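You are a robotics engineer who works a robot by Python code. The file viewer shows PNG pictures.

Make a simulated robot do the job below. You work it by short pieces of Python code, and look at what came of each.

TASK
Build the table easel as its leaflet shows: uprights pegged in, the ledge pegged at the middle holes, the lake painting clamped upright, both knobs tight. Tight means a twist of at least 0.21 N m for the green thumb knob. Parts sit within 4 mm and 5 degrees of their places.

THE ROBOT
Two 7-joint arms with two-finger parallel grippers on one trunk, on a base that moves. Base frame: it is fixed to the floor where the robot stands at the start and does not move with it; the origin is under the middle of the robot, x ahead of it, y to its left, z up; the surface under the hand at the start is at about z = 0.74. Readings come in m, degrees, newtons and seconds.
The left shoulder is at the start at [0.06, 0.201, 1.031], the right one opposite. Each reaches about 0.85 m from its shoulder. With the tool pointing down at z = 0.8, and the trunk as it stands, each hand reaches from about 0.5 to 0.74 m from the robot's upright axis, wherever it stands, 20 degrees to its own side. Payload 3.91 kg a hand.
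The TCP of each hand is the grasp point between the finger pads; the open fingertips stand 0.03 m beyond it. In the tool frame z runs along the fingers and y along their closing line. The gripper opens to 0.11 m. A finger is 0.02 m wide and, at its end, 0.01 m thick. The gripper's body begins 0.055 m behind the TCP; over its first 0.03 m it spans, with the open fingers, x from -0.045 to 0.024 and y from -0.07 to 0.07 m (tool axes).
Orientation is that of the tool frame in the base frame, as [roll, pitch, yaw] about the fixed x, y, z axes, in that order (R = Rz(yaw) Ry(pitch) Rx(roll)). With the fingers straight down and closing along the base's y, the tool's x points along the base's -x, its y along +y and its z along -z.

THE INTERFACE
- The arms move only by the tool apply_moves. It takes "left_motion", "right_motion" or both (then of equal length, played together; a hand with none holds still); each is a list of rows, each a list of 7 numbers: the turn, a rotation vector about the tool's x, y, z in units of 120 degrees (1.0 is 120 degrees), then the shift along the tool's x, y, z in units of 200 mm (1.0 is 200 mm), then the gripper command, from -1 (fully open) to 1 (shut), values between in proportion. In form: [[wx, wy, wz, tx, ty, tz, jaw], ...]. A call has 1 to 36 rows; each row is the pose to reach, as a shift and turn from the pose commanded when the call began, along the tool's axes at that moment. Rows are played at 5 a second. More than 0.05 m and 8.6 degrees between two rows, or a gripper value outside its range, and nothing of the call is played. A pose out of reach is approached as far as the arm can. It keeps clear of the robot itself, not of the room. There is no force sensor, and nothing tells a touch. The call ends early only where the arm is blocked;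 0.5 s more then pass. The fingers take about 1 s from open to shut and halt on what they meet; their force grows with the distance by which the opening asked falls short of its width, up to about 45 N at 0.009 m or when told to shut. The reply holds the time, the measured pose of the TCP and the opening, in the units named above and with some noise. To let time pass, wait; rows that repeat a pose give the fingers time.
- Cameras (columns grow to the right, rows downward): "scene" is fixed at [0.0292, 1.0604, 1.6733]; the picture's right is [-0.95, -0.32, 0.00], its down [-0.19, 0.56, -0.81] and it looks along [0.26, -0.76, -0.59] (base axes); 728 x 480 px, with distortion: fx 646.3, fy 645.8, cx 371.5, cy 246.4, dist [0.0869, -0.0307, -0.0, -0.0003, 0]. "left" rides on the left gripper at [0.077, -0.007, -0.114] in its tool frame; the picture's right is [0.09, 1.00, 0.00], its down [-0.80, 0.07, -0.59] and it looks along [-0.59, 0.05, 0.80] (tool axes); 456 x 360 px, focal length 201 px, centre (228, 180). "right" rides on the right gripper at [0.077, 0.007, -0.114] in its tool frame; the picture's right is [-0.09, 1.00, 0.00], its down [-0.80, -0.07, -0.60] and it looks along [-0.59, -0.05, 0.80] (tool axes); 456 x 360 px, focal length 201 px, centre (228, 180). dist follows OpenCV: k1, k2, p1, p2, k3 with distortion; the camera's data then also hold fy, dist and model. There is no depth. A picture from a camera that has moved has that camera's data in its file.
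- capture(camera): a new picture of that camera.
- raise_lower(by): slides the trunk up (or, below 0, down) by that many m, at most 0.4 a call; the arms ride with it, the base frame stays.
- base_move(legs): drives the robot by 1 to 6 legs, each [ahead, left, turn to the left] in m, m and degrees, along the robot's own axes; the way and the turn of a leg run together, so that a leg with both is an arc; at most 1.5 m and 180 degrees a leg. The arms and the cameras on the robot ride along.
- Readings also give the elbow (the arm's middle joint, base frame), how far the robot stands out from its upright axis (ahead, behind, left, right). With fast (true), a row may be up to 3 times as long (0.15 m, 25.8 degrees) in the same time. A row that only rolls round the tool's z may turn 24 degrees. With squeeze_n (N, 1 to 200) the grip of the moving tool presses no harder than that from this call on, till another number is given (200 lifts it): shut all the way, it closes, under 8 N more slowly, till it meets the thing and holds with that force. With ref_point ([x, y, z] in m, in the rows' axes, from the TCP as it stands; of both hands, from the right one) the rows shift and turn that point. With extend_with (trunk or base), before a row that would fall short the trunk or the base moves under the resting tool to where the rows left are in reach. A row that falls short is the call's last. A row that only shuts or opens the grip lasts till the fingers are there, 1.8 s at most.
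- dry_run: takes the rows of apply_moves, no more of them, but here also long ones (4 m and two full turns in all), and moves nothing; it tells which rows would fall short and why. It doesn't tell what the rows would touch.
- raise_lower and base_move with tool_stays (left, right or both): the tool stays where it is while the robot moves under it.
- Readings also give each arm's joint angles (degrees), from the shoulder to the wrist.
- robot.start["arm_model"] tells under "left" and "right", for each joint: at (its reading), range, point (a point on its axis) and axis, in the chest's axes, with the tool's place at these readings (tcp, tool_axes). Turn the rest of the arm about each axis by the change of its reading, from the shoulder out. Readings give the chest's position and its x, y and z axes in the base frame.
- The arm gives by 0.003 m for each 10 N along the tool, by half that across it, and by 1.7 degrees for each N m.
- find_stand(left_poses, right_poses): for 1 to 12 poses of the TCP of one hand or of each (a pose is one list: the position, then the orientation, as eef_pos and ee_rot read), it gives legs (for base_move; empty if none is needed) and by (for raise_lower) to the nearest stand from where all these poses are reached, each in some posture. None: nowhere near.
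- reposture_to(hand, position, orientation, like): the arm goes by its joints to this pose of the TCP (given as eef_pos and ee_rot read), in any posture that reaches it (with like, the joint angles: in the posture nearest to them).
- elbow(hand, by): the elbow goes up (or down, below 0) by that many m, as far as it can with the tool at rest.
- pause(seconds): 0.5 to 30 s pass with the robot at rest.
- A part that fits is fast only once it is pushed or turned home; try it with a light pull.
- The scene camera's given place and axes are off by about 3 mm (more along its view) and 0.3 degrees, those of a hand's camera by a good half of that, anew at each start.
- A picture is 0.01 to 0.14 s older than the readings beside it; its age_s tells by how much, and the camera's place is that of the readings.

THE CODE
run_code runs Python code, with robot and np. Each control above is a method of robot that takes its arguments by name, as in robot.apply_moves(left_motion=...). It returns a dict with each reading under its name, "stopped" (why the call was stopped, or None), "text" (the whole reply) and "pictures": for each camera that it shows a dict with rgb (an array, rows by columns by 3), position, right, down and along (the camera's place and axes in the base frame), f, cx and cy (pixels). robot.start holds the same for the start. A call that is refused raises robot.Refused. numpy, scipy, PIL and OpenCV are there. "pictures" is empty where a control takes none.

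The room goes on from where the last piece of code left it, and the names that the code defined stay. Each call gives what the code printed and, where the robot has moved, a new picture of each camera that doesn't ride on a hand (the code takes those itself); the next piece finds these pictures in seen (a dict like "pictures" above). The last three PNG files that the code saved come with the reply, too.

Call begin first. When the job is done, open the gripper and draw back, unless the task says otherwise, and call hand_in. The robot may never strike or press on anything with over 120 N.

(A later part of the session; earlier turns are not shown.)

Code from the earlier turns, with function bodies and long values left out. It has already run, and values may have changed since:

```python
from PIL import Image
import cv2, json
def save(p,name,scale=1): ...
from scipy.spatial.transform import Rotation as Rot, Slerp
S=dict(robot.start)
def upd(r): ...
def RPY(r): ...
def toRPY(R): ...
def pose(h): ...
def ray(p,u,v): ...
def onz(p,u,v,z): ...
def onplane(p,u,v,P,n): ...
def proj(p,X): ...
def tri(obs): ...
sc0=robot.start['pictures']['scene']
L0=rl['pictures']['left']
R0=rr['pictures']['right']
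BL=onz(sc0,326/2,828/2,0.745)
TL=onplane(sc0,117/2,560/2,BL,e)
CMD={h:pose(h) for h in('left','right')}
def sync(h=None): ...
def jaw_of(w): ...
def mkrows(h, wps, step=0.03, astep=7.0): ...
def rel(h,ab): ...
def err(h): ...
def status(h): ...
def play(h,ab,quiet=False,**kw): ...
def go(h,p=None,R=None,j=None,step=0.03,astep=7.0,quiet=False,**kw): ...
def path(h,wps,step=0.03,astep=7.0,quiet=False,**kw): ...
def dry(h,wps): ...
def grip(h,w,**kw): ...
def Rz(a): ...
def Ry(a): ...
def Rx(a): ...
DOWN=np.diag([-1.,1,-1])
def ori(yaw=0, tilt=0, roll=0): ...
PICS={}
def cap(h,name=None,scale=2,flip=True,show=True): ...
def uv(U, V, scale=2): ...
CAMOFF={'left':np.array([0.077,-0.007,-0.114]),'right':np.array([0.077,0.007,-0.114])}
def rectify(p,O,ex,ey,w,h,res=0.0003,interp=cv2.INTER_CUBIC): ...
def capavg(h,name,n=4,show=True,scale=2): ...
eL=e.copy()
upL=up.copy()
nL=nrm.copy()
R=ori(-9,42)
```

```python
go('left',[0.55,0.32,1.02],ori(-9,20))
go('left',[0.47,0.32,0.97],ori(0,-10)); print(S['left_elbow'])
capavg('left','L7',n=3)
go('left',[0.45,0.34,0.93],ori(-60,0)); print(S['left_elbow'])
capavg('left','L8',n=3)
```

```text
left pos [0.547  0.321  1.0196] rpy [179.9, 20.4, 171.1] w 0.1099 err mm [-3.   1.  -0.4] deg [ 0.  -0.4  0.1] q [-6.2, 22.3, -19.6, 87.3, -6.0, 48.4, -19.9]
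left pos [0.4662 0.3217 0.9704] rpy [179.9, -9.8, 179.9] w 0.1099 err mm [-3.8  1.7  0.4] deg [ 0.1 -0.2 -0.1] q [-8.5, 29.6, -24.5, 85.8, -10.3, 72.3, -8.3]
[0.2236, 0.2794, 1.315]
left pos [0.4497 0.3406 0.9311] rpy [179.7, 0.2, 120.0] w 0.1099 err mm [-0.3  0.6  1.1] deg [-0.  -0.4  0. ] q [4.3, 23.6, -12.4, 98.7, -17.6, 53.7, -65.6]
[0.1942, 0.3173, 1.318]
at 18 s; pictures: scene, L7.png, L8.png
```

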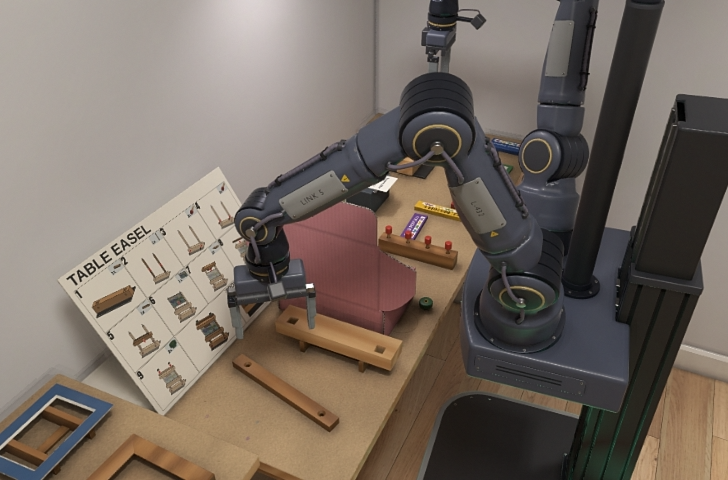

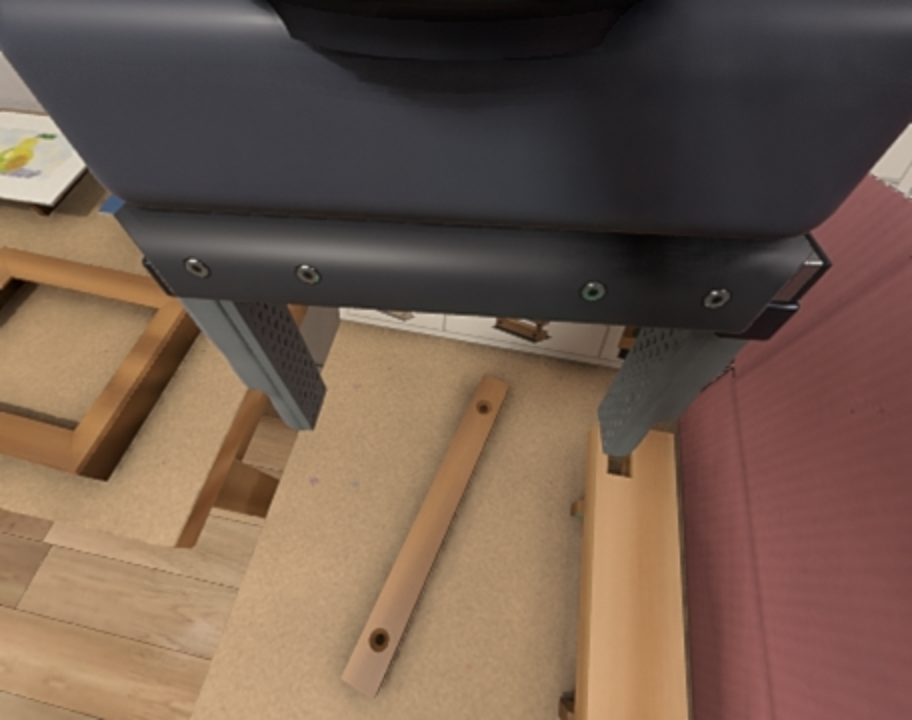

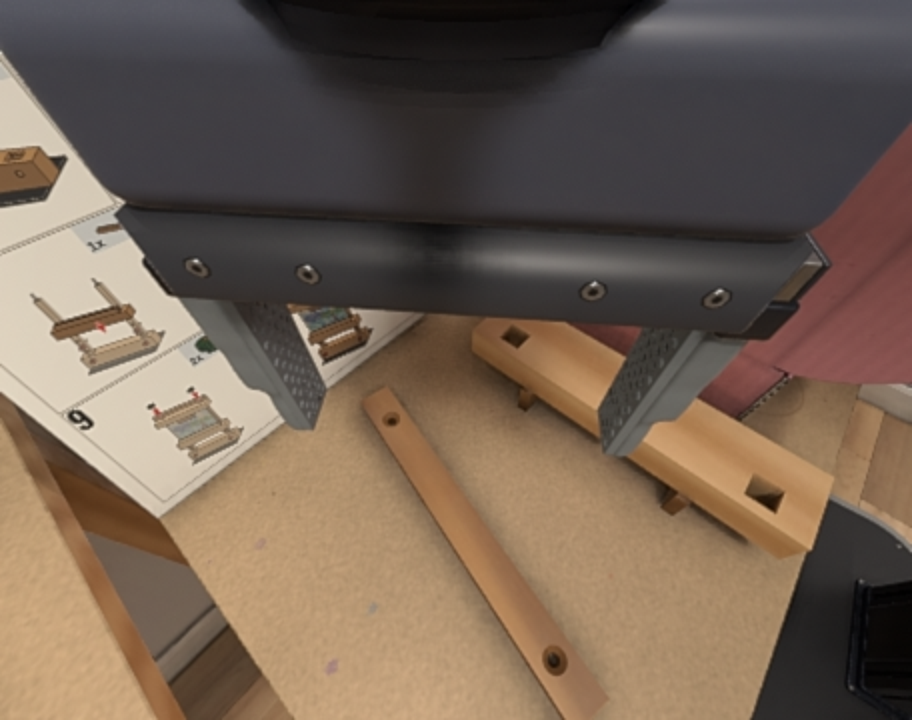

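```python
go('left',[0.45,0.34,1.15],ori(0,0))
go('right',[0.50,-0.60,1.05],ori(-7,5)); print(S['right_elbow'])
capavg('right','R1',n=3)
go('right',[0.60,-0.60,0.98],ori(-7,5)); print(S['right_elbow'])
capavg('right','R2',n=3)
go('right',[0.64,-0.25,1.05],ori(-7,5)); print(S['right_elbow'])
capavg('right','R3',n=3)
```

```text
left pos [0.4489 0.3406 1.1512] rpy [179.9, 0.1, -179.8] w 0.1099 err mm [-1.1  0.6  1.2] deg [ 0.1 -0.1  0.2] q [-10.7, 13.6, -17.7, 72.3, -15.9, 92.1, -7.2]
right pos [ 0.4968 -0.6016  1.0535] rpy [179.8, 5.4, 173.1] w 0.1101 err mm [-3.2 -1.6  3.5] deg [ 0.1 -0.4  0.1] q [36.9, 38.3, 4.1, 36.0, -16.3, 89.3, -30.2]
[0.2281, -0.4122, 1.2371]
!! deviation [-35.6  -0.4  24.7] [ 0.1493 -0.4212  0.1181]
clock: 24.4
left_eef_pos: [0.451, 0.3393, 1.1527]
left_ee_rot: [179.9, 0.1, -179.9]
left_grip_width: 0.1099
left_joint angles: [-10.7, 13.5, -17.6, 72.3, -15.9, 92.2, -7.3]
left_elbow: [0.1364, 0.2972, 1.3445]
right_eef_pos: [0.5644, -0.6004, 1.0047]
right_ee_rot: [179.8, 5.4, 173.1]
right_grip_width: 0.1101
right_joint angles: [32.8, 60.9, 3.7, 2.5, -18.1, 100.2, -31.2]
right_elbow: [0.3088, -0.407, 1.1322]
right hand out of reach, approached as far as the arm can: row 4 (row 4: joint 4 at its end (1 is at the shoulder); short by 0.017 m and 0.0 degrees)
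right joints allow a turn about the tool's z of: [200.0, -140.0]
trunk travel left (down, up): [-0.475, 0.115]
robot x, y, heading: [0.0004, -0.001, -0.0]
stands out: [0.605, 0.287, 0.41, 0.671]
chest position: [0.0034, -0.0, 1.0321]
chest axes: [[1.0, 0.0, -0.0022], [0.0, 1.0, 0.0006], [0.0022, -0.0006, 1.0]]
[0.3088, -0.407, 1.1322]
right pos [ 0.6411 -0.2486  1.0443] rpy [-179.8, 5.1, 172.9] w 0.1101 err mm [ 1.1  1.4 -5.7] deg [-0.2 -0.1 -0.1] q [-2.9, 47.5, 1.3, 43.7, -22.1, 85.1, 11.1]
[0.3093, -0.2698, 1.2486]
at 28 s; pictures: scene, R1.png, R2.png, R3.png
```

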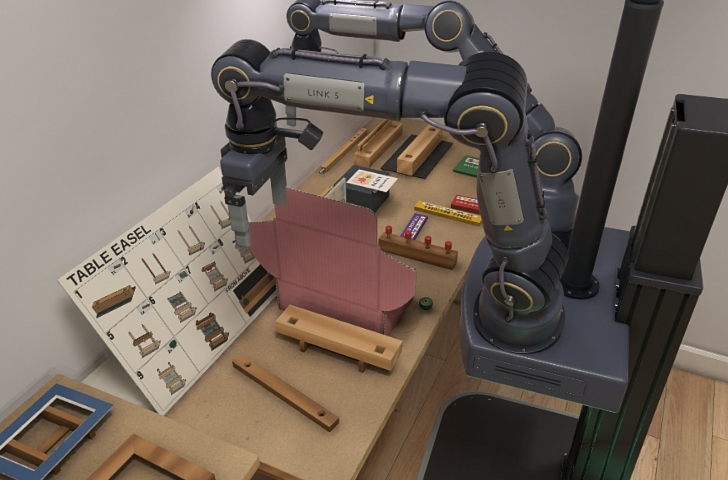

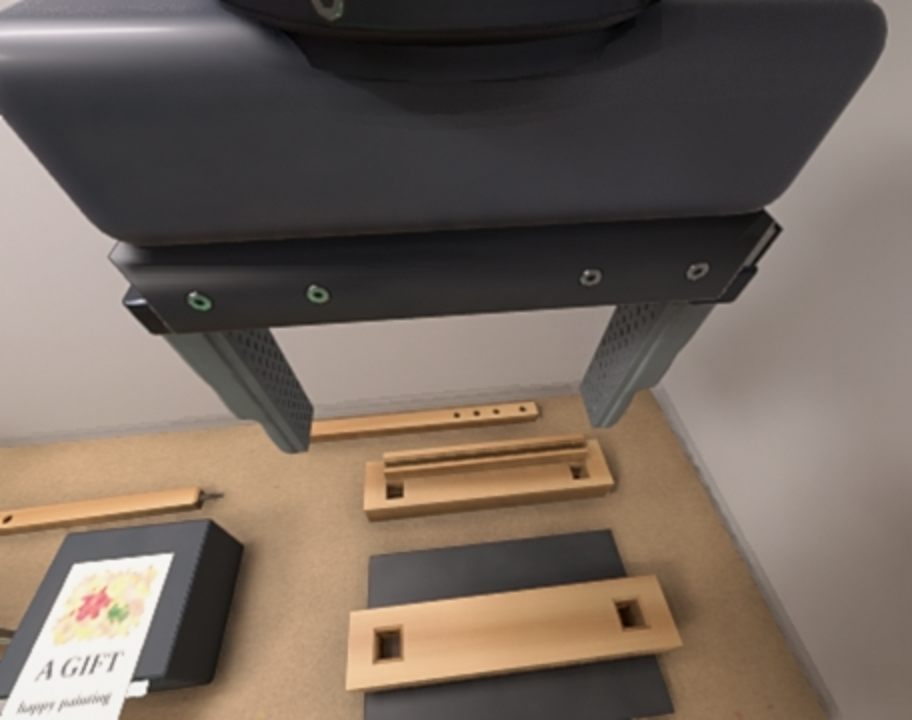

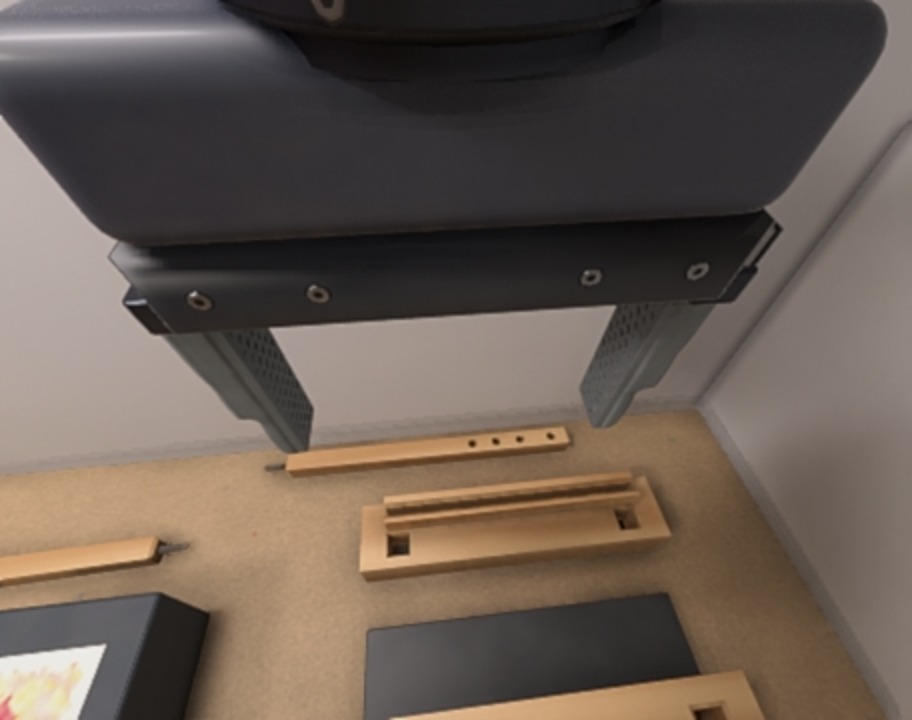

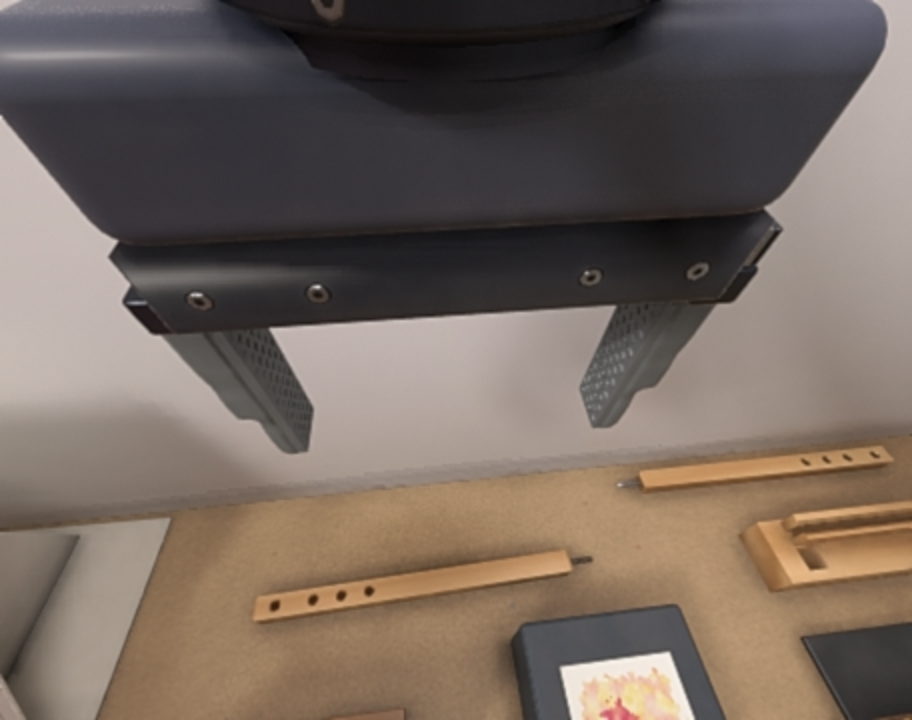

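```python
def T_(*a):
    obs=[]
    for i in range(0,len(a),3):
        nm=a[i]; p=PICS[nm]
        if nm in('L0','R0') or nm.startswith('sc'): obs.append((p,a[i+1]/2,a[i+2]/2))
        else: obs.append((p,*uv(a[i+1],a[i+2])))
    return tri(obs)
PICS['L0']=L0;PICS['R0']=R0;PICS['sc0']=sc0
print('spot',T_('L7',314,481,'L8',333,666,'sc0',495,876))
print('spot',T_('L7',355,484,'L8',373,607))
print('bar hole far',T_('L7',484,407,'L8',392,419,'sc0',495,730))
print('bar hole near',T_('L7',379,639,'L8',555,660,'sc0',643,827))
print('clamp hole far',T_('L8',515,337,'sc0',585,641))
print('clamp hole near',T_('L8',764,494,'sc0',760,698))
print('plate FL',T_('R1',370,556,'R2',367,631,'R3',801,637,'R0',407,308))
print('plate FR',T_('R1',611,530,'R2',667,593,'R0',221,306))
print('base holeL',T_('R1',388,644,'R0',378,267,'sc0',817,312))
print('base holeR',T_('R1',630,614,'R0',203,264,'sc0',866,260))
print('ledge holeL',T_('R1',395,490,'R2',398,545,'R0',386,355))
print('ledge holeR',T_('R1',579,471,'R2',627,519))
print('upA hole1',T_('R1',522,409,'R2',550,436,'R3',875,455))
print('upA hole4',T_('R1',457,415,'R2',472,443,'R3',806,461))
print('upA tip',T_('R2',265,468,'R3',617,485,'R0',481,397))
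print('upB hole1',T_('R3',275,606,'L1',481,425,'L0',426,352))
print('upB hole4',T_('R3',369,591,'L1',533,431,'L0',361,344))
print('upB tip',T_('R3',592,559,'R1',224,495,'R2',189,546))
print('corner',T_('R1',648,388,'R2',700,407))
def topmap(names,x0=0.85,y0=0.55,w=1.55,h=0.75,res=0.001,z=0.75):
    outs=[]
    for nm in names:
        outs.append(rectify(PICS[nm],np.array([x0,y0,z]),np.array([0,-1.,0]),np.array([-1.,0,0]),w,h,res))
    return outs
def grid(im,x0,y0,res,d=0.1):
    im=im.copy()
    for x in np.arange(np.floor(x0/d)*d,x0-im.shape[0]*res,-d):
        r=int((x0-x)/res); cv2.line(im,(0,r),(im.shape[1],r),(0,255,255),1); cv2.putText(im,'%.2f'%x,(2,r-2),0,0.45,(255,255,0),1)
    for y in np.arange(np.floor(y0/d)*d,y0-im.shape[1]*res,-d):
        c=int((y0-y)/res); cv2.line(im,(c,0),(c,im.shape[0]),(0,255,255),1); cv2.putText(im,'%.2f'%y,(c+2,12),0,0.45,(255,255,0),1)
    return im
o=topmap(['R0','L1'])
Image.fromarray(grid(o[0],0.85,0.55,0.001)).save('a.png');Image.fromarray(grid(o[1],0.85,0.55,0.001)).save('b.png')
Image.fromarray(grid(topmap(['sc0'])[0],0.85,0.55,0.001)).save('c.png')
```

```text
spot (array([0.4621, 0.4499, 0.7398]), [0.0033, 0.001, 0.0024])
spot (array([0.461 , 0.4125, 0.7435]), [0.0023, 0.0023])
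bar hole far (array([0.5373, 0.306 , 0.7509]), [0.003, 0.0016, 0.0022])
bar hole near (array([0.3563, 0.3717, 0.7553]), [0.0027, 0.0008, 0.0019])
clamp hole far (array([0.4848, 0.209 , 0.7981]), [0.0013, 0.0013])
clamp hole near (array([0.2963, 0.2299, 0.7987]), [0.0001, 0.0001])
plate FL (array([ 0.5427, -0.5246,  0.7408]), [0.0018, 0.0008, 0.0002, 0.0013])
plate FR (array([ 0.5174, -0.7645,  0.7408]), [0.0005, 0.0007, 0.0009])
base holeL (array([ 0.4635, -0.5403,  0.7883]), [0.0006, 0.0013, 0.001])
base holeR (array([ 0.4423, -0.7301,  0.7866]), [0.001, 0.0003, 0.0013])
ledge holeL (array([ 0.5899, -0.5576,  0.7745]), [0.0009, 0.0008, 0.0004])
ledge holeR (array([ 0.5688, -0.7433,  0.7783]), [0.0003, 0.0003])
upA hole1 (array([ 0.6677, -0.7183,  0.7551]), [0.001, 0.0002, 0.0011])
upA hole4 (array([ 0.6768, -0.6396,  0.755 ]), [0.0006, 0.0003, 0.0005])
upA tip (array([ 0.6984, -0.435 ,  0.746 ]), [0.0003, 0.0017, 0.002])
upB hole1 (array([ 0.6523, -0.0964,  0.761 ]), [0.0022, 0.0023, 0.0008])
upB hole4 (array([ 0.6468, -0.1753,  0.7631]), [0.0023, 0.002, 0.0014])
upB tip (array([ 0.6362, -0.3772,  0.7455]), [0.0008, 0.0009, 0.0002])
corner (array([ 0.6627, -0.8805,  0.7613]), [0.0015, 0.0015])
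at 28 s; pictures: a.png, b.png, c.png
```

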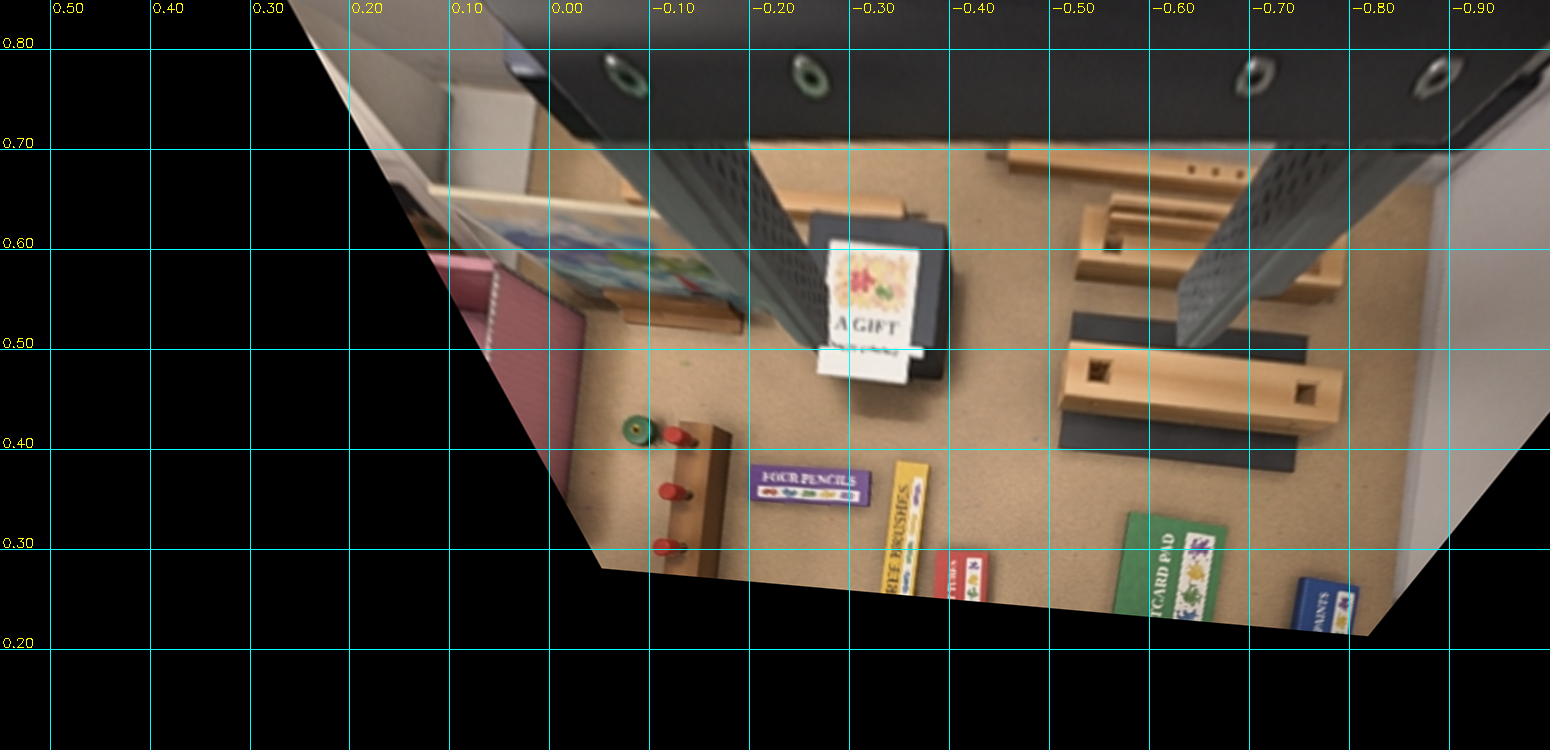

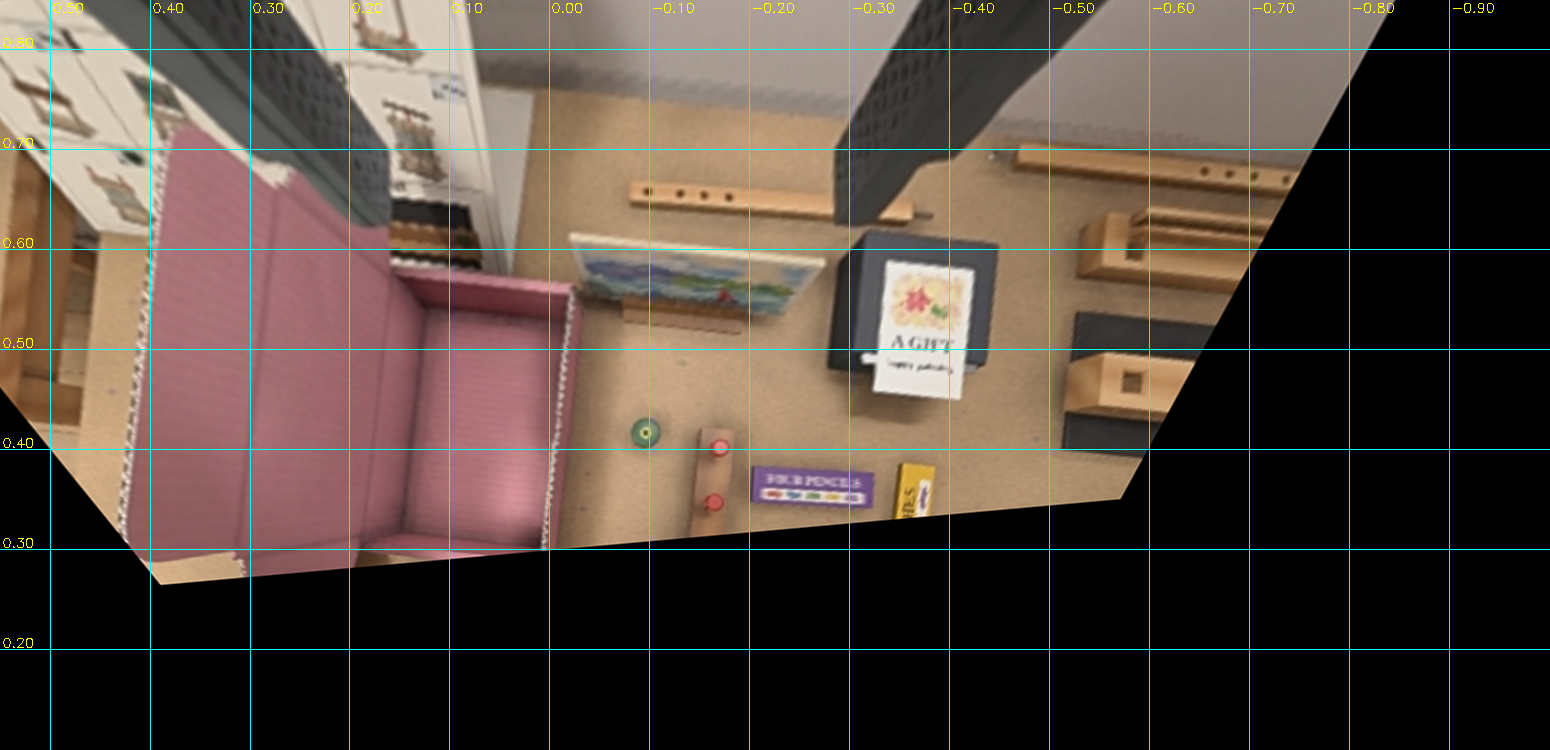

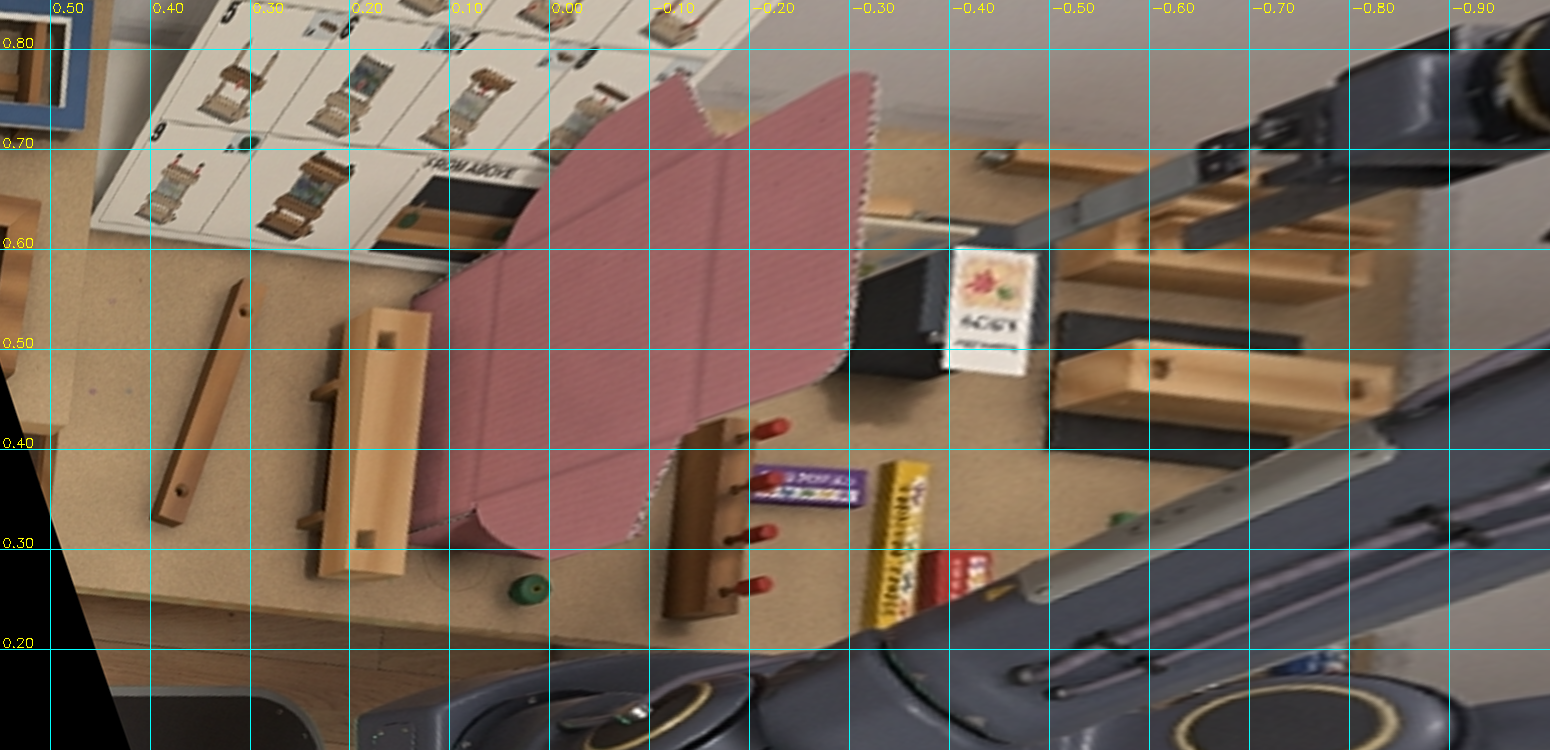

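```python
def xyint(rs):
    A=np.zeros((2,2));b=np.zeros(2)
    for o,d in rs:
        d2=d[:2]/np.linalg.norm(d[:2]);M=np.eye(2)-np.outer(d2,d2);A+=M;b+=M@o[:2]
    return np.linalg.solve(A,b)
print(xyint([ray(sc0,752/2,20/2),ray(PICS['R2'],*uv(880,165))]))
print(xyint([ray(sc0,753/2,200/2),ray(PICS['R2'],*uv(715,385))]))
for nm,U,V in [('R2',695,409),('R2',100,468),('R2',500,420),('R3',300,508),('R3',700,458),('R1',648,390),('R1',800,680),('R1',100,440)]:
    print(nm,onz(PICS[nm],*uv(U,V),0.74))
def crop(nm,U0,V0,U1,V1,s=4,out='a.png'):
    im=Image.fromarray(PICS[nm]['rgb'])
    if not(nm in('L0','R0') or nm.startswith('sc')): im=im.rotate(180)
    im.crop((U0//2,V0//2,U1//2,V1//2)).resize(((U1//2-U0//2)*2*s,(V1//2-V0//2)*2*s),Image.BICUBIC).save(out)
crop('R2',220,360,760,620,3,'a.png')
crop('sc0',600,150,950,400,4,'b.png')
```

```text
[ 0.6915 -0.9208]
[ 0.6867 -0.9155]
R2 [ 0.6742 -0.8932  0.74  ]
R2 [ 0.7372 -0.2693  0.74  ]
R2 [ 0.7064 -0.6781  0.74  ]
R3 [ 0.7453 -0.1054  0.74  ]
R3 [ 0.709  -0.5419  0.74  ]
R1 [ 0.6717 -0.8931  0.74  ]
R1 [ 0.3763 -0.86    0.74  ]
R1 [ 0.744 -0.217  0.74 ]
at 28 s; pictures: a.png, b.png
```

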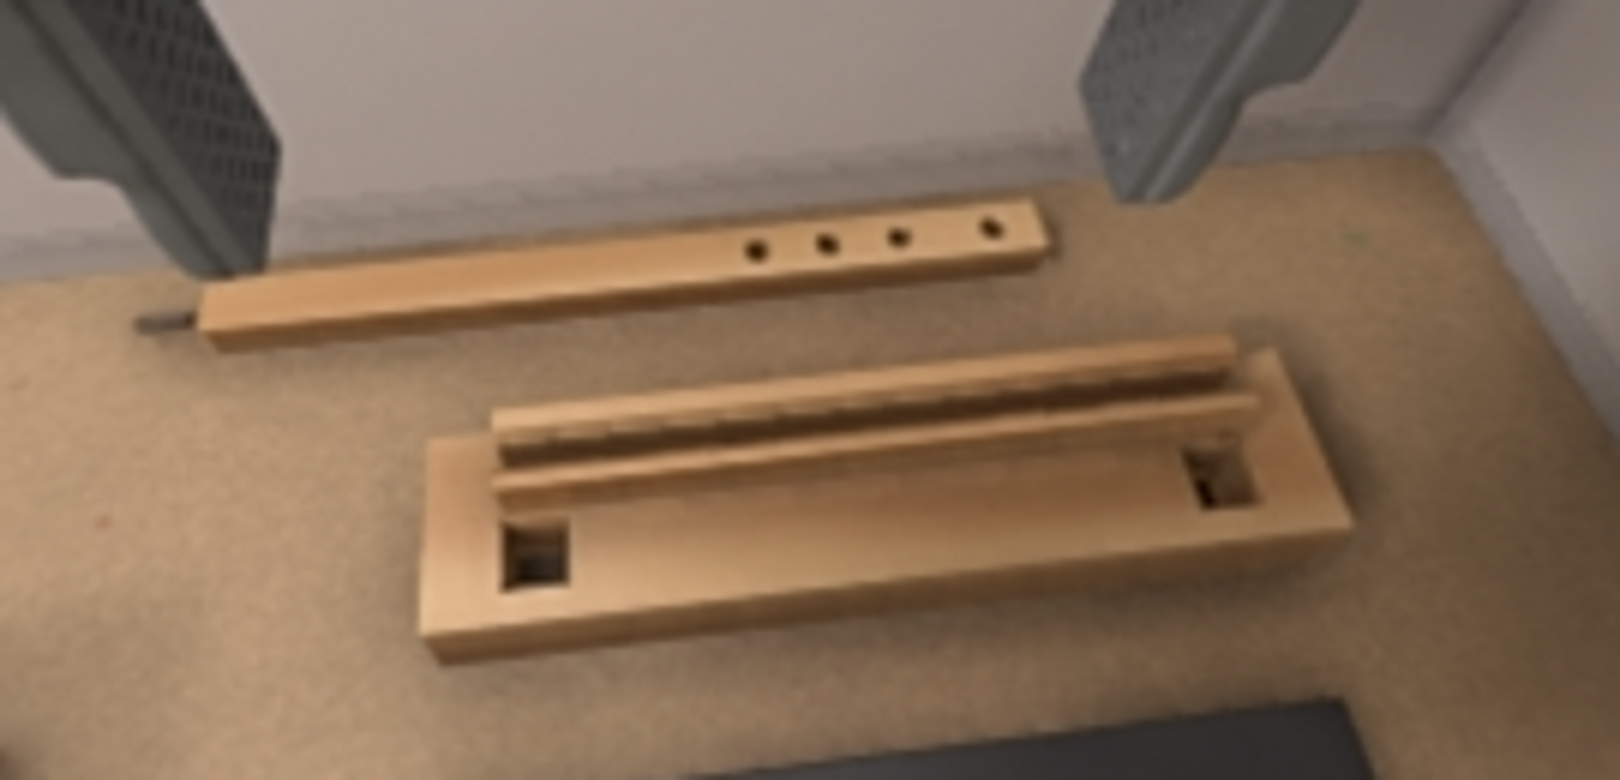

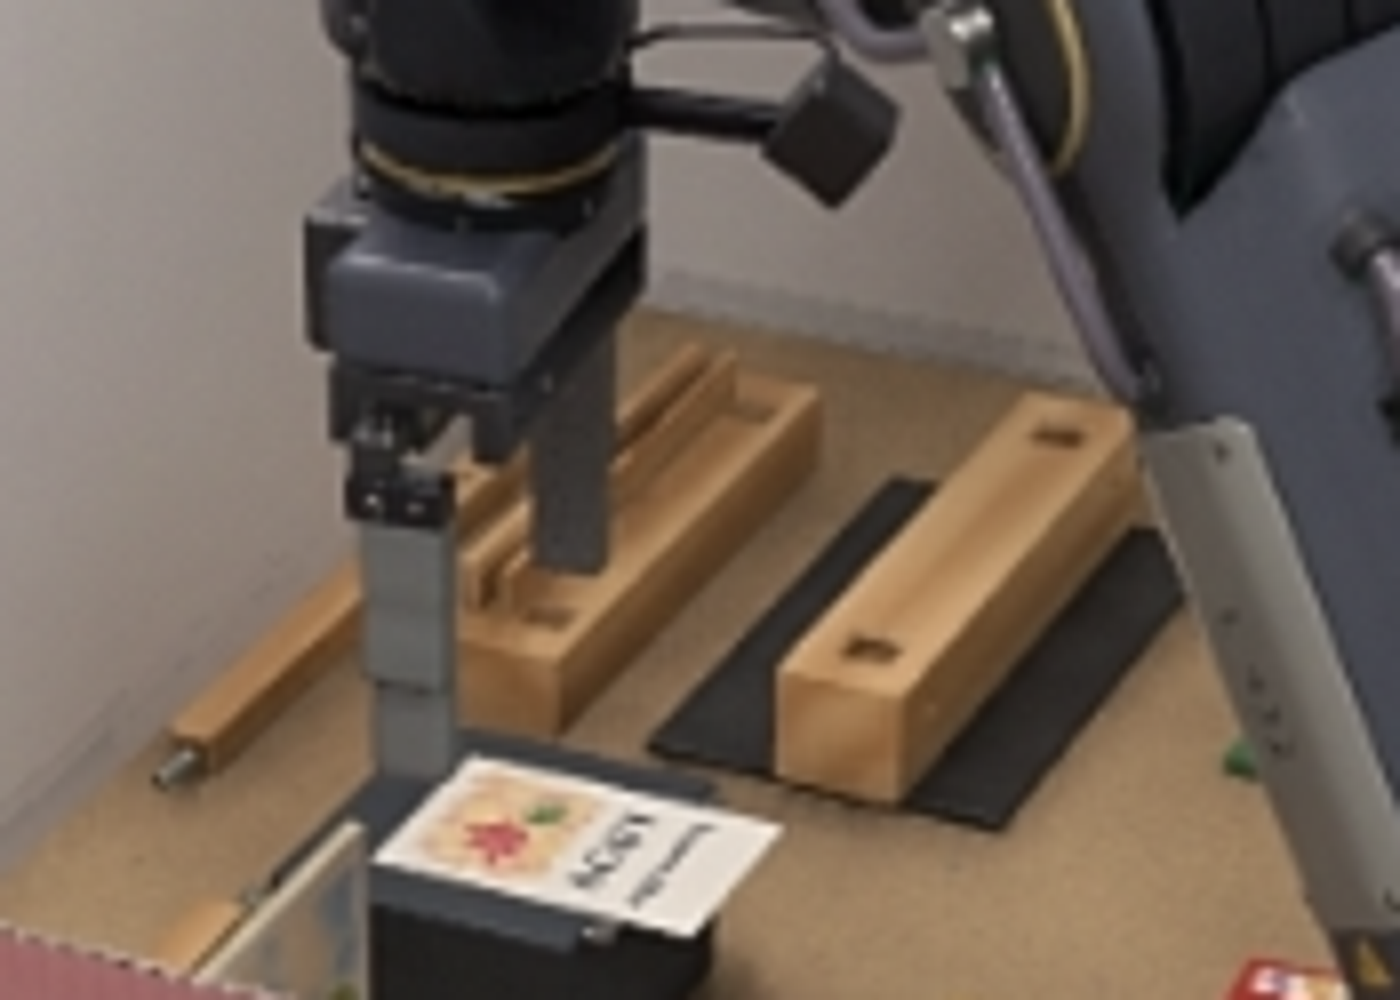

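```python
for i in range(5):
    r=upd(robot.pause(seconds=0.5)); print(r['right_eef_pos'],r['right_ee_rot'],r['left_eef_pos'],r['left_ee_rot'],r['robot x, y, heading'])
for i in range(4):
    p=robot.capture(camera='right')['pictures']['right']; print(p['position'],p['along'],p['right'])
AM=robot.start['arm_model']
def fk(h,q,chest=None):
    m=AM[h]; T=np.eye(4); pts=[];axs=[]
    for i in range(7):
        a=np.array(m['axis'][i]);a=a/np.linalg.norm(a);P=np.array(m['point'][i])
        pts.append(T[:3,:3]@P+T[:3,3]);axs.append(T[:3,:3]@a)
        R=Rot.from_rotvec(a*np.radians(q[i]-m['at'][i])).as_matrix()
        M=np.eye(4);M[:3,:3]=R;M[:3,3]=P-R@P;T=T@M
    p=T[:3,:3]@np.array(m['tcp'])+T[:3,3]; R=T[:3,:3]@np.array(m['tool_axes']).T
    cp,cR=chest if chest is not None else (np.array(S['chest position']),np.array(S['chest axes']).T)
    return cp+cR@p,cR@R,np.array([cp+cR@x for x in pts]),np.array([cR@x for x in axs])
for h in('left','right'):
    p,R,pts,_=fk(h,S[h+'_joint angles']); print(p,S[h+'_eef_pos'],toRPY(R),S[h+'_ee_rot'],pts[3],S[h+'_elbow'])
    print(np.linalg.norm(pts[3]-pts[1]),np.linalg.norm(pts[5]-pts[3]),np.linalg.norm(p-pts[5]))
for (u,v) in [(925,690),(940,750),(1240,822),(1255,660),(935,650)]:
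    print([onplane(sc0,u/2,v/2,[0,y,0],[0,1,0]) for y in(0.17,0.22)])
for (u,v) in [(880,820),(920,790),(960,787),(835,958)]:
    print([onz(sc0,u/2,v/2,z) for z in(0.2,0.3)])
```

```text
[0.6413, -0.2489, 1.0447] [-179.8, 5.1, 172.8] [0.4488, 0.3404, 1.1519] [179.9, 0.1, -179.9] [0.0004, -0.001, -0.0]
[0.6413, -0.2488, 1.0445] [-179.8, 5.1, 172.9] [0.4488, 0.3404, 1.1519] [179.9, 0.1, -179.9] [0.0004, -0.001, -0.0]
[0.6413, -0.2488, 1.0445] [-179.8, 5.1, 172.9] [0.4488, 0.3404, 1.1519] [179.9, 0.1, -179.9] [0.0004, -0.001, -0.0]
[0.6413, -0.2488, 1.0446] [-179.8, 5.1, 172.8] [0.4488, 0.3404, 1.1519] [179.9, 0.1, -179.9] [0.0004, -0.001, -0.0]
[0.6413, -0.2488, 1.0446] [-179.8, 5.1, 172.8] [0.4488, 0.3404, 1.1519] [179.9, 0.1, -179.9] [0.0004, -0.001, -0.0]
[ 0.5544 -0.2316  1.1514] [ 0.6492 -0.1349 -0.7485] [0.2087 0.978  0.0047]
[ 0.5544 -0.2316  1.1514] [ 0.6492 -0.1349 -0.7485] [0.2087 0.978  0.0047]
[ 0.5544 -0.2316  1.1514] [ 0.6492 -0.1349 -0.7485] [0.2087 0.978  0.0047]
[ 0.5544 -0.2316  1.1514] [ 0.6492 -0.1349 -0.7485] [0.2087 0.978  0.0047]
[0.4473 0.3426 1.1527] [0.4488, 0.3404, 1.1519] [-179.9257    0.1815 -179.9263] [179.9, 0.1, -179.9] [0.1375 0.3028 1.3449] [0.1364, 0.2972, 1.3445]
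0.33802142825700404 0.3120088051757047 0.20500111661134962
[ 0.6392 -0.247   1.0472] [0.6413, -0.2488, 1.0446] [-179.7775    5.1684  173.0035] [-179.8, 5.1, 172.8] [ 0.3097 -0.2655  1.2502] [0.3093, -0.2698, 1.2486]
0.33796286692500876 0.3120125716156133 0.2050012156005006
[array([0.1516, 0.17  , 0.7999]), array([0.1448, 0.22  , 0.849 ])]
[array([0.1308, 0.17  , 0.7257]), array([0.1251, 0.22  , 0.7789])]
[array([-0.1426,  0.17  ,  0.7307]), array([-0.133 ,  0.22  ,  0.7837])]
[array([-0.1148,  0.17  ,  0.9221]), array([-0.1067,  0.22  ,  0.9643])]
[array([0.1466, 0.17  , 0.8527]), array([0.14  , 0.22  , 0.8988])]
[array([ 0.241 , -0.1647,  0.2   ]), array([ 0.2266, -0.0815,  0.3   ])]
[array([ 0.1989, -0.2375,  0.2   ]), array([ 0.1874, -0.1494,  0.3   ])]
[array([ 0.1449, -0.2624,  0.2   ]), array([ 0.137 , -0.1726,  0.3   ])]
[array([0.2426, 0.0702, 0.2   ]), array([0.2281, 0.1374, 0.3   ])]
at 31 s; pictures: scene
```

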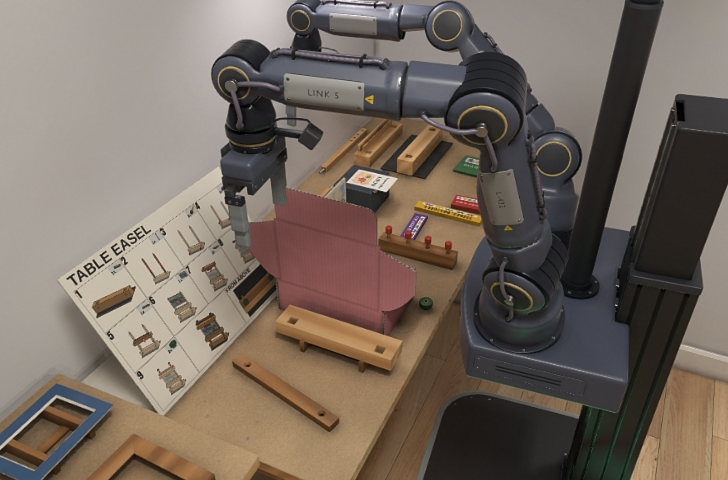

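```python
TH=-6.3; BW=Rz(TH); WB=BW.T   # W (table frame) <-> base frame
def toW(p):
    if p.get('W'): return p
    q=dict(p)
    for k in('position','right','down','along'): q[k]=WB@np.array(p[k],float)
    q['W']=True; return q
for k in list(PICS): PICS[k]=toW(PICS[k])
sc0=PICS['sc0']
def pose(h): return WB@np.array(S[h+'_eef_pos'],float),WB@RPY(S[h+'_ee_rot'])
for h in CMD: CMD[h]=(WB@CMD[h][0],WB@CMD[h][1])
def chestW(): return WB@np.array(S['chest position']),WB@np.array(S['chest axes']).T
def unori(R):
    M=R@DOWN.T; y,p,r=Rot.from_matrix(M).as_euler('ZYX',degrees=True); return np.array([y,-p,r]).round(1)
def status(h):
    e,a=err(h); p,R=pose(h)
    print(h,'W',p,'z',R[:,2].round(3),'y',R[:,1].round(3),'w',S[h+'_grip_width'],'err',e.round(1),a.round(1),'q',S[h+'_joint angles'],'elb',(WB@np.array(S[h+'_elbow'])).round(3))
def rstat():
    x,y,t=S['robot x, y, heading']; print('robot W',(WB@np.array([x,y,0]))[:2],round(t-TH,2),'chest z',S['chest position'][2],S['trunk travel left (down, up)'],S['stands out'])
def show(name,scale=2,out=None):
    im=Image.fromarray(PICS[name]['rgb'])
    if not name.startswith('sc'): im=im.rotate(180)
    im.resize((int(im.width*scale),int(im.height*scale)),Image.BICUBIC).save(out or name+'.png')
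def cap(h,name,n=3,sh=True,scale=2):
    ps=[robot.capture(camera=h)['pictures'][h] for i in range(n)]
    p=dict(ps[-1]); p['rgb']=np.mean([q['rgb'].astype(float) for q in ps],0).round().astype(np.uint8)
    for k in('position','right','down','along'): p[k]=np.mean([q[k] for q in ps],0)
    p=toW(p); p['cam']=h
    if h!='scene': p['tool']=pose(h); p['w']=S[h+'_grip_width']; p['q']=list(S[h+'_joint angles'])
    PICS[name]=p
    if sh: show(name,scale)
    return p
from scipy.optimize import least_squares
def chest_at(u,v,hd=0,z=1.03): return np.array([u,v,z]),Rz(hd)
def ik(h,p,R,chest=None,q0=None,elb=None):
    chest=chest or chestW(); q0=np.array(q0 if q0 is not None else S[h+'_joint angles'],float)
    rg=np.array(AM[h]['range'],float); lo,hi=rg[:,0]+1,rg[:,1]-1
    def f(q):
        pp,RR,pts,_=fk(h,q,chest)
        r=[(pp-p)*1000,np.degrees(Rot.from_matrix(RR@R.T).as_rotvec())*5,(q-q0)*0.004]
        return np.concatenate(r)
    s=least_squares(f,np.clip(q0,lo+.1,hi-.1),bounds=(lo,hi),max_nfev=80)
    pp,RR,pts,_=fk(h,s.x,chest)
    return s.x,np.linalg.norm(s.fun[:6]),pts
def ikp(h,p,R,chest=None,q0=None):
    q,e,pts=ik(h,np.array(p,float),R,chest,q0); print(h,'err %.1f'%e,'q',q.round(0),'elbow',pts[3].round(3),'wrist',pts[5].round(3)); return q
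def basego(u,v,hd=0,**kw):
    x,y,t=S['robot x, y, heading']; d=Rz(t).T@(BW@np.array([u,v,0])-np.array([x,y,0]))
    r=upd(robot.base_move(legs=[[float(d[0]),float(d[1]),0.0],[0.0,0.0,float(hd+TH-t)]] if abs(hd+TH-t)>0.5 else [[float(d[0]),float(d[1]),0.0]],**kw)); S['last']=r; sync(); rstat()
def trunk(by,**kw):
    r=upd(robot.raise_lower(by=float(by),**kw)); S['last']=r; sync(); rstat()
def repost(h,p,R,like=None):
    kw={} if like is None else {'like':[float(x) for x in like]}
    r=upd(robot.reposture_to(hand=h,position=[float(x) for x in BW@np.array(p,float)],orientation=[float(x) for x in toRPY(BW@R)],**kw)); S['last']=r
    sync(h); status(h)
rstat(); status('left'); status('right')
print('painting top',T_('L1',428,446,'R0',882,351,'L0',494,345),T_('L1',600,476,'sc0',690,356))
print('gift top',T_('R1',68,534,'R3',525,623,'L1',624,461),T_('R1',208,520,'R3',678,605,'L1',720,475))
print('card',T_('L1',653,584,'R0',615,246,'sc0',779,383),T_('L1',725,595,'R0',539,245,'sc0',796,355))
print('upB',T_('R3',275,606,'L1',481,425,'L0',426,352),T_('R3',592,559,'R1',224,495,'R2',189,546))
print('upA',T_('R1',522,409,'R2',550,436,'R3',875,455),T_('R2',265,468,'R3',617,485,'R0',481,397))
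print('base holes',T_('R1',388,644,'R0',378,267,'sc0',817,312),T_('R1',630,614,'R0',203,264,'sc0',866,260))
```

```text
robot W [ 0.0005 -0.001 ] 6.3 chest z 1.0313 [-0.475, 0.115] [0.682, 0.287, 0.411, 0.332]
left W [0.4087 0.3876 1.1519] z [ 0.002  0.002 -1.   ] y [-0.111  0.994  0.002] w 0.1099 err [-1.2  0.3  1.9] [ 0.1 -0.1  0.1] q [-10.7, 13.4, -17.6, 72.4, -15.9, 92.2, -7.3] elb [0.103 0.31  1.344]
right W [ 0.6647 -0.1769  1.0446] z [ 0.089 -0.005 -0.996] y [ 0.016  1.    -0.003] w 0.1101 err [ 1.2  1.3 -5.4] [-0.2 -0.1 -0.2] q [-2.9, 47.6, 1.3, 43.5, -22.1, 85.2, 11.0] elb [ 0.337 -0.234  1.249]
painting top (array([0.5594, 0.0277, 0.8741]), [0.0009, 0.0005, 0.0011]) (array([ 0.5641, -0.1738,  0.8695]), [0.0005, 0.0005])
gift top (array([ 0.6196, -0.2215,  0.8116]), [0.0015, 0.0012, 0.0026]) (array([ 0.6196, -0.3367,  0.8152]), [0.0002, 0.003, 0.003])
card (array([ 0.4759, -0.2444,  0.8163]), [0.0009, 0.0033, 0.0025]) (array([ 0.4805, -0.319 ,  0.8158]), [0.0016, 0.0005, 0.0016])
upB (array([ 0.659 , -0.0242,  0.761 ]), [0.0022, 0.0023, 0.0008]) (array([ 0.6738, -0.3051,  0.7455]), [0.0008, 0.0009, 0.0002])
upA (array([ 0.7425, -0.6407,  0.7551]), [0.001, 0.0002, 0.0011]) (array([ 0.7419, -0.3558,  0.746 ]), [0.0003, 0.0017, 0.002])
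base holes (array([ 0.5199, -0.4862,  0.7883]), [0.0006, 0.0013, 0.001]) (array([ 0.5197, -0.6772,  0.7866]), [0.001, 0.0003, 0.0013])
at 31 s; pictures: none, as the robot has not moved
```

```python
go('left',[0.38,0.33,1.22],ori(0,0))
go('right',[0.50,-0.2,1.12],ori(0,0))
trunk(0.04)
basego(0.0,-0.2,0)
status('left');status('right')
ch=chestW()
ikp('right',[0.67,-0.16,0.93],ori(0,10))
ikp('right',[0.665,-0.14,0.77],ori(90,30))
ikp('right',[0.665,-0.14,0.77],ori(90,45))
ikp('right',[0.665,-0.14,0.77],ori(-90,-45))
```

```text
left W [0.3769 0.3321 1.2224] z [ 0.005  0.004 -1.   ] y [-0.004  1.     0.003] w 0.1099 err [-3.1  2.1  2.4] [ 0.2 -0.3  0.2] q [-19.3, 8.4, -12.5, 69.1, -18.9, 104.1, -3.6] elb [0.073 0.309 1.349]
right W [ 0.5005 -0.1997  1.1193] z [-0.    -0.005 -1.   ] y [ 0.005  1.    -0.005] w 0.1101 err [ 0.5  0.3 -0.7] [-0.3  0.  -0.3] q [-4.8, 18.4, 3.5, 76.5, -21.3, 88.3, 15.9] elb [ 0.2   -0.284  1.335]
robot W [ 0.0005 -0.001 ] 6.3 chest z 1.0689 [-0.515, 0.075] [0.523, 0.287, 0.361, 0.371]
robot W [ 0.0014 -0.197 ] 0.1 chest z 1.0692 [-0.513, 0.077] [0.523, 0.287, 0.361, 0.371]
left W [0.411  0.0916 1.2602] z [ 0.002 -0.002 -1.   ] y [ 0.11   0.994 -0.002] w 0.1099 err [0. 0. 0.] [0. 0. 0.] q [-21.0, 8.7, -14.8, 68.6, -18.3, 104.4, -4.4] elb [0.102 0.102 1.391]
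right W [ 0.4765 -0.4496  1.159 ] z [-0.002 -0.005 -1.   ] y [ 0.111  0.994 -0.005] w 0.1101 err [0. 0. 0.] [0. 0. 0.] q [-3.9, 18.4, 4.6, 76.3, -21.6, 88.7, 16.1] elb [ 0.168 -0.499  1.373]
right err 0.0 q [-22.  77.   3.  32. -26.  71.  30.] elbow [ 0.364 -0.306  1.185] wrist [ 0.634 -0.16   1.132]
right err 0.0 q [ -5.  95.  26.  23. -18.  62. -79.] elbow [ 0.395 -0.361  1.05 ] wrist [ 0.665 -0.243  0.948]
right err 0.0 q [  2.  97.  35.  25. -11.  60. -90.] elbow [ 0.395 -0.394  1.026] wrist [ 0.665 -0.285  0.915]
right err 0.0 q [-1. 95. 16. 25. 10. 60. 85.] elbow [ 0.396 -0.378  1.043] wrist [ 0.665 -0.285  0.915]
at 37 s; pictures: scene
```

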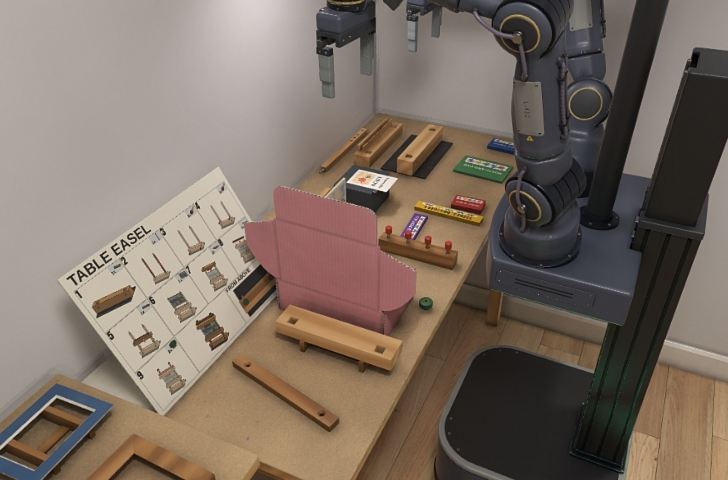

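```python
go('left',[0.36,0.15,1.26],ori(0,0))
tgt=np.array([0.40,-0.36,0.76])
CAL={'right':[],'left':[]}
def viewpose(h,tgt,yaw,tilt,d,off=15):
    R=ori(yaw,tilt); dirv=R@np.array([-np.sin(np.radians(off)),0,np.cos(np.radians(off))])
    return tgt-dirv*d-R@CAMOFF[h],R
lst=[(0,0,0.33),(0,-25,0.33),(45,0,0.33),(90,0,0.33),(90,30,0.38),(45,25,0.38),(-45,0,0.33),(-90,0,0.33),(-90,-30,0.33),(-130,10,0.35)]
for i,(y,t,d) in enumerate(lst):
    p,R=viewpose('right',tgt,y,t,d); print(p.round(3),end=' '); ikp('right',p,R)
```

```text
left W [0.3592 0.1505 1.2624] z [-0.    -0.002 -1.   ] y [ 0.002  1.    -0.002] w 0.1099 err [-0.8  0.5  2.4] [-0.1  0.  -0.1] q [-17.7, -0.5, -17.6, 74.5, -20.8, 104.9, -5.7] elb [0.057 0.121 1.388]
[ 0.392 -0.367  0.965] right err 0.0 q [ -7.  22.   4. 115. -28.  50.  31.] elbow [ 0.185 -0.49   1.369] wrist [ 0.392 -0.367  1.17 ]
[ 0.479 -0.367  0.949] right err 0.0 q [ -3.  48.   5.  76. -18.  85.  18.] elbow [ 0.31  -0.462  1.287] wrist [ 0.565 -0.367  1.135]
[ 0.399 -0.371  0.965] right err 0.0 q [  1.  23.  13. 114. -32.  52. -12.] elbow [ 0.192 -0.505  1.361] wrist [ 0.399 -0.371  1.17 ]
[ 0.407 -0.368  0.965] right err 0.0 q [  8.  25.  22. 112. -36.  55. -53.] elbow [ 0.203 -0.521  1.35 ] wrist [ 0.407 -0.368  1.17 ]
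[ 0.407 -0.505  0.968] right err 0.0 q [  56.   26.   39.  101.   -7.   62. -106.] elbow [ 0.143 -0.617  1.312] wrist [ 0.407 -0.608  1.146]
[ 0.316 -0.454  0.98 ] right err 0.0 q [  1.  -4. -20. 135.   6.  32. -74.] elbow [ 0.034 -0.512  1.387] wrist [ 0.254 -0.516  1.166]
[ 0.389 -0.359  0.965] right err 0.0 q [-16.  22.  -5. 116. -24.  49.  73.] elbow [ 0.183 -0.471  1.376] wrist [ 0.389 -0.359  1.17 ]
[ 0.393 -0.352  0.965] right err 0.0 q [-28.  24. -18. 115. -17.  47. 113.] elbow [ 0.182 -0.441  1.381] wrist [ 0.393 -0.352  1.17 ]
[ 0.393 -0.455  0.942] right err 0.0 q [ 13.  23. -11. 110.  17.  53.  56.] elbow [ 0.187 -0.531  1.352] wrist [ 0.393 -0.558  1.119]
[ 0.428 -0.315  0.978] right err 0.0 q [-51.  42. -45.  99.   3.  61. 141.] elbow [ 0.202 -0.317  1.366] wrist [ 0.451 -0.288  1.18 ]
at 38 s; pictures: scene
```

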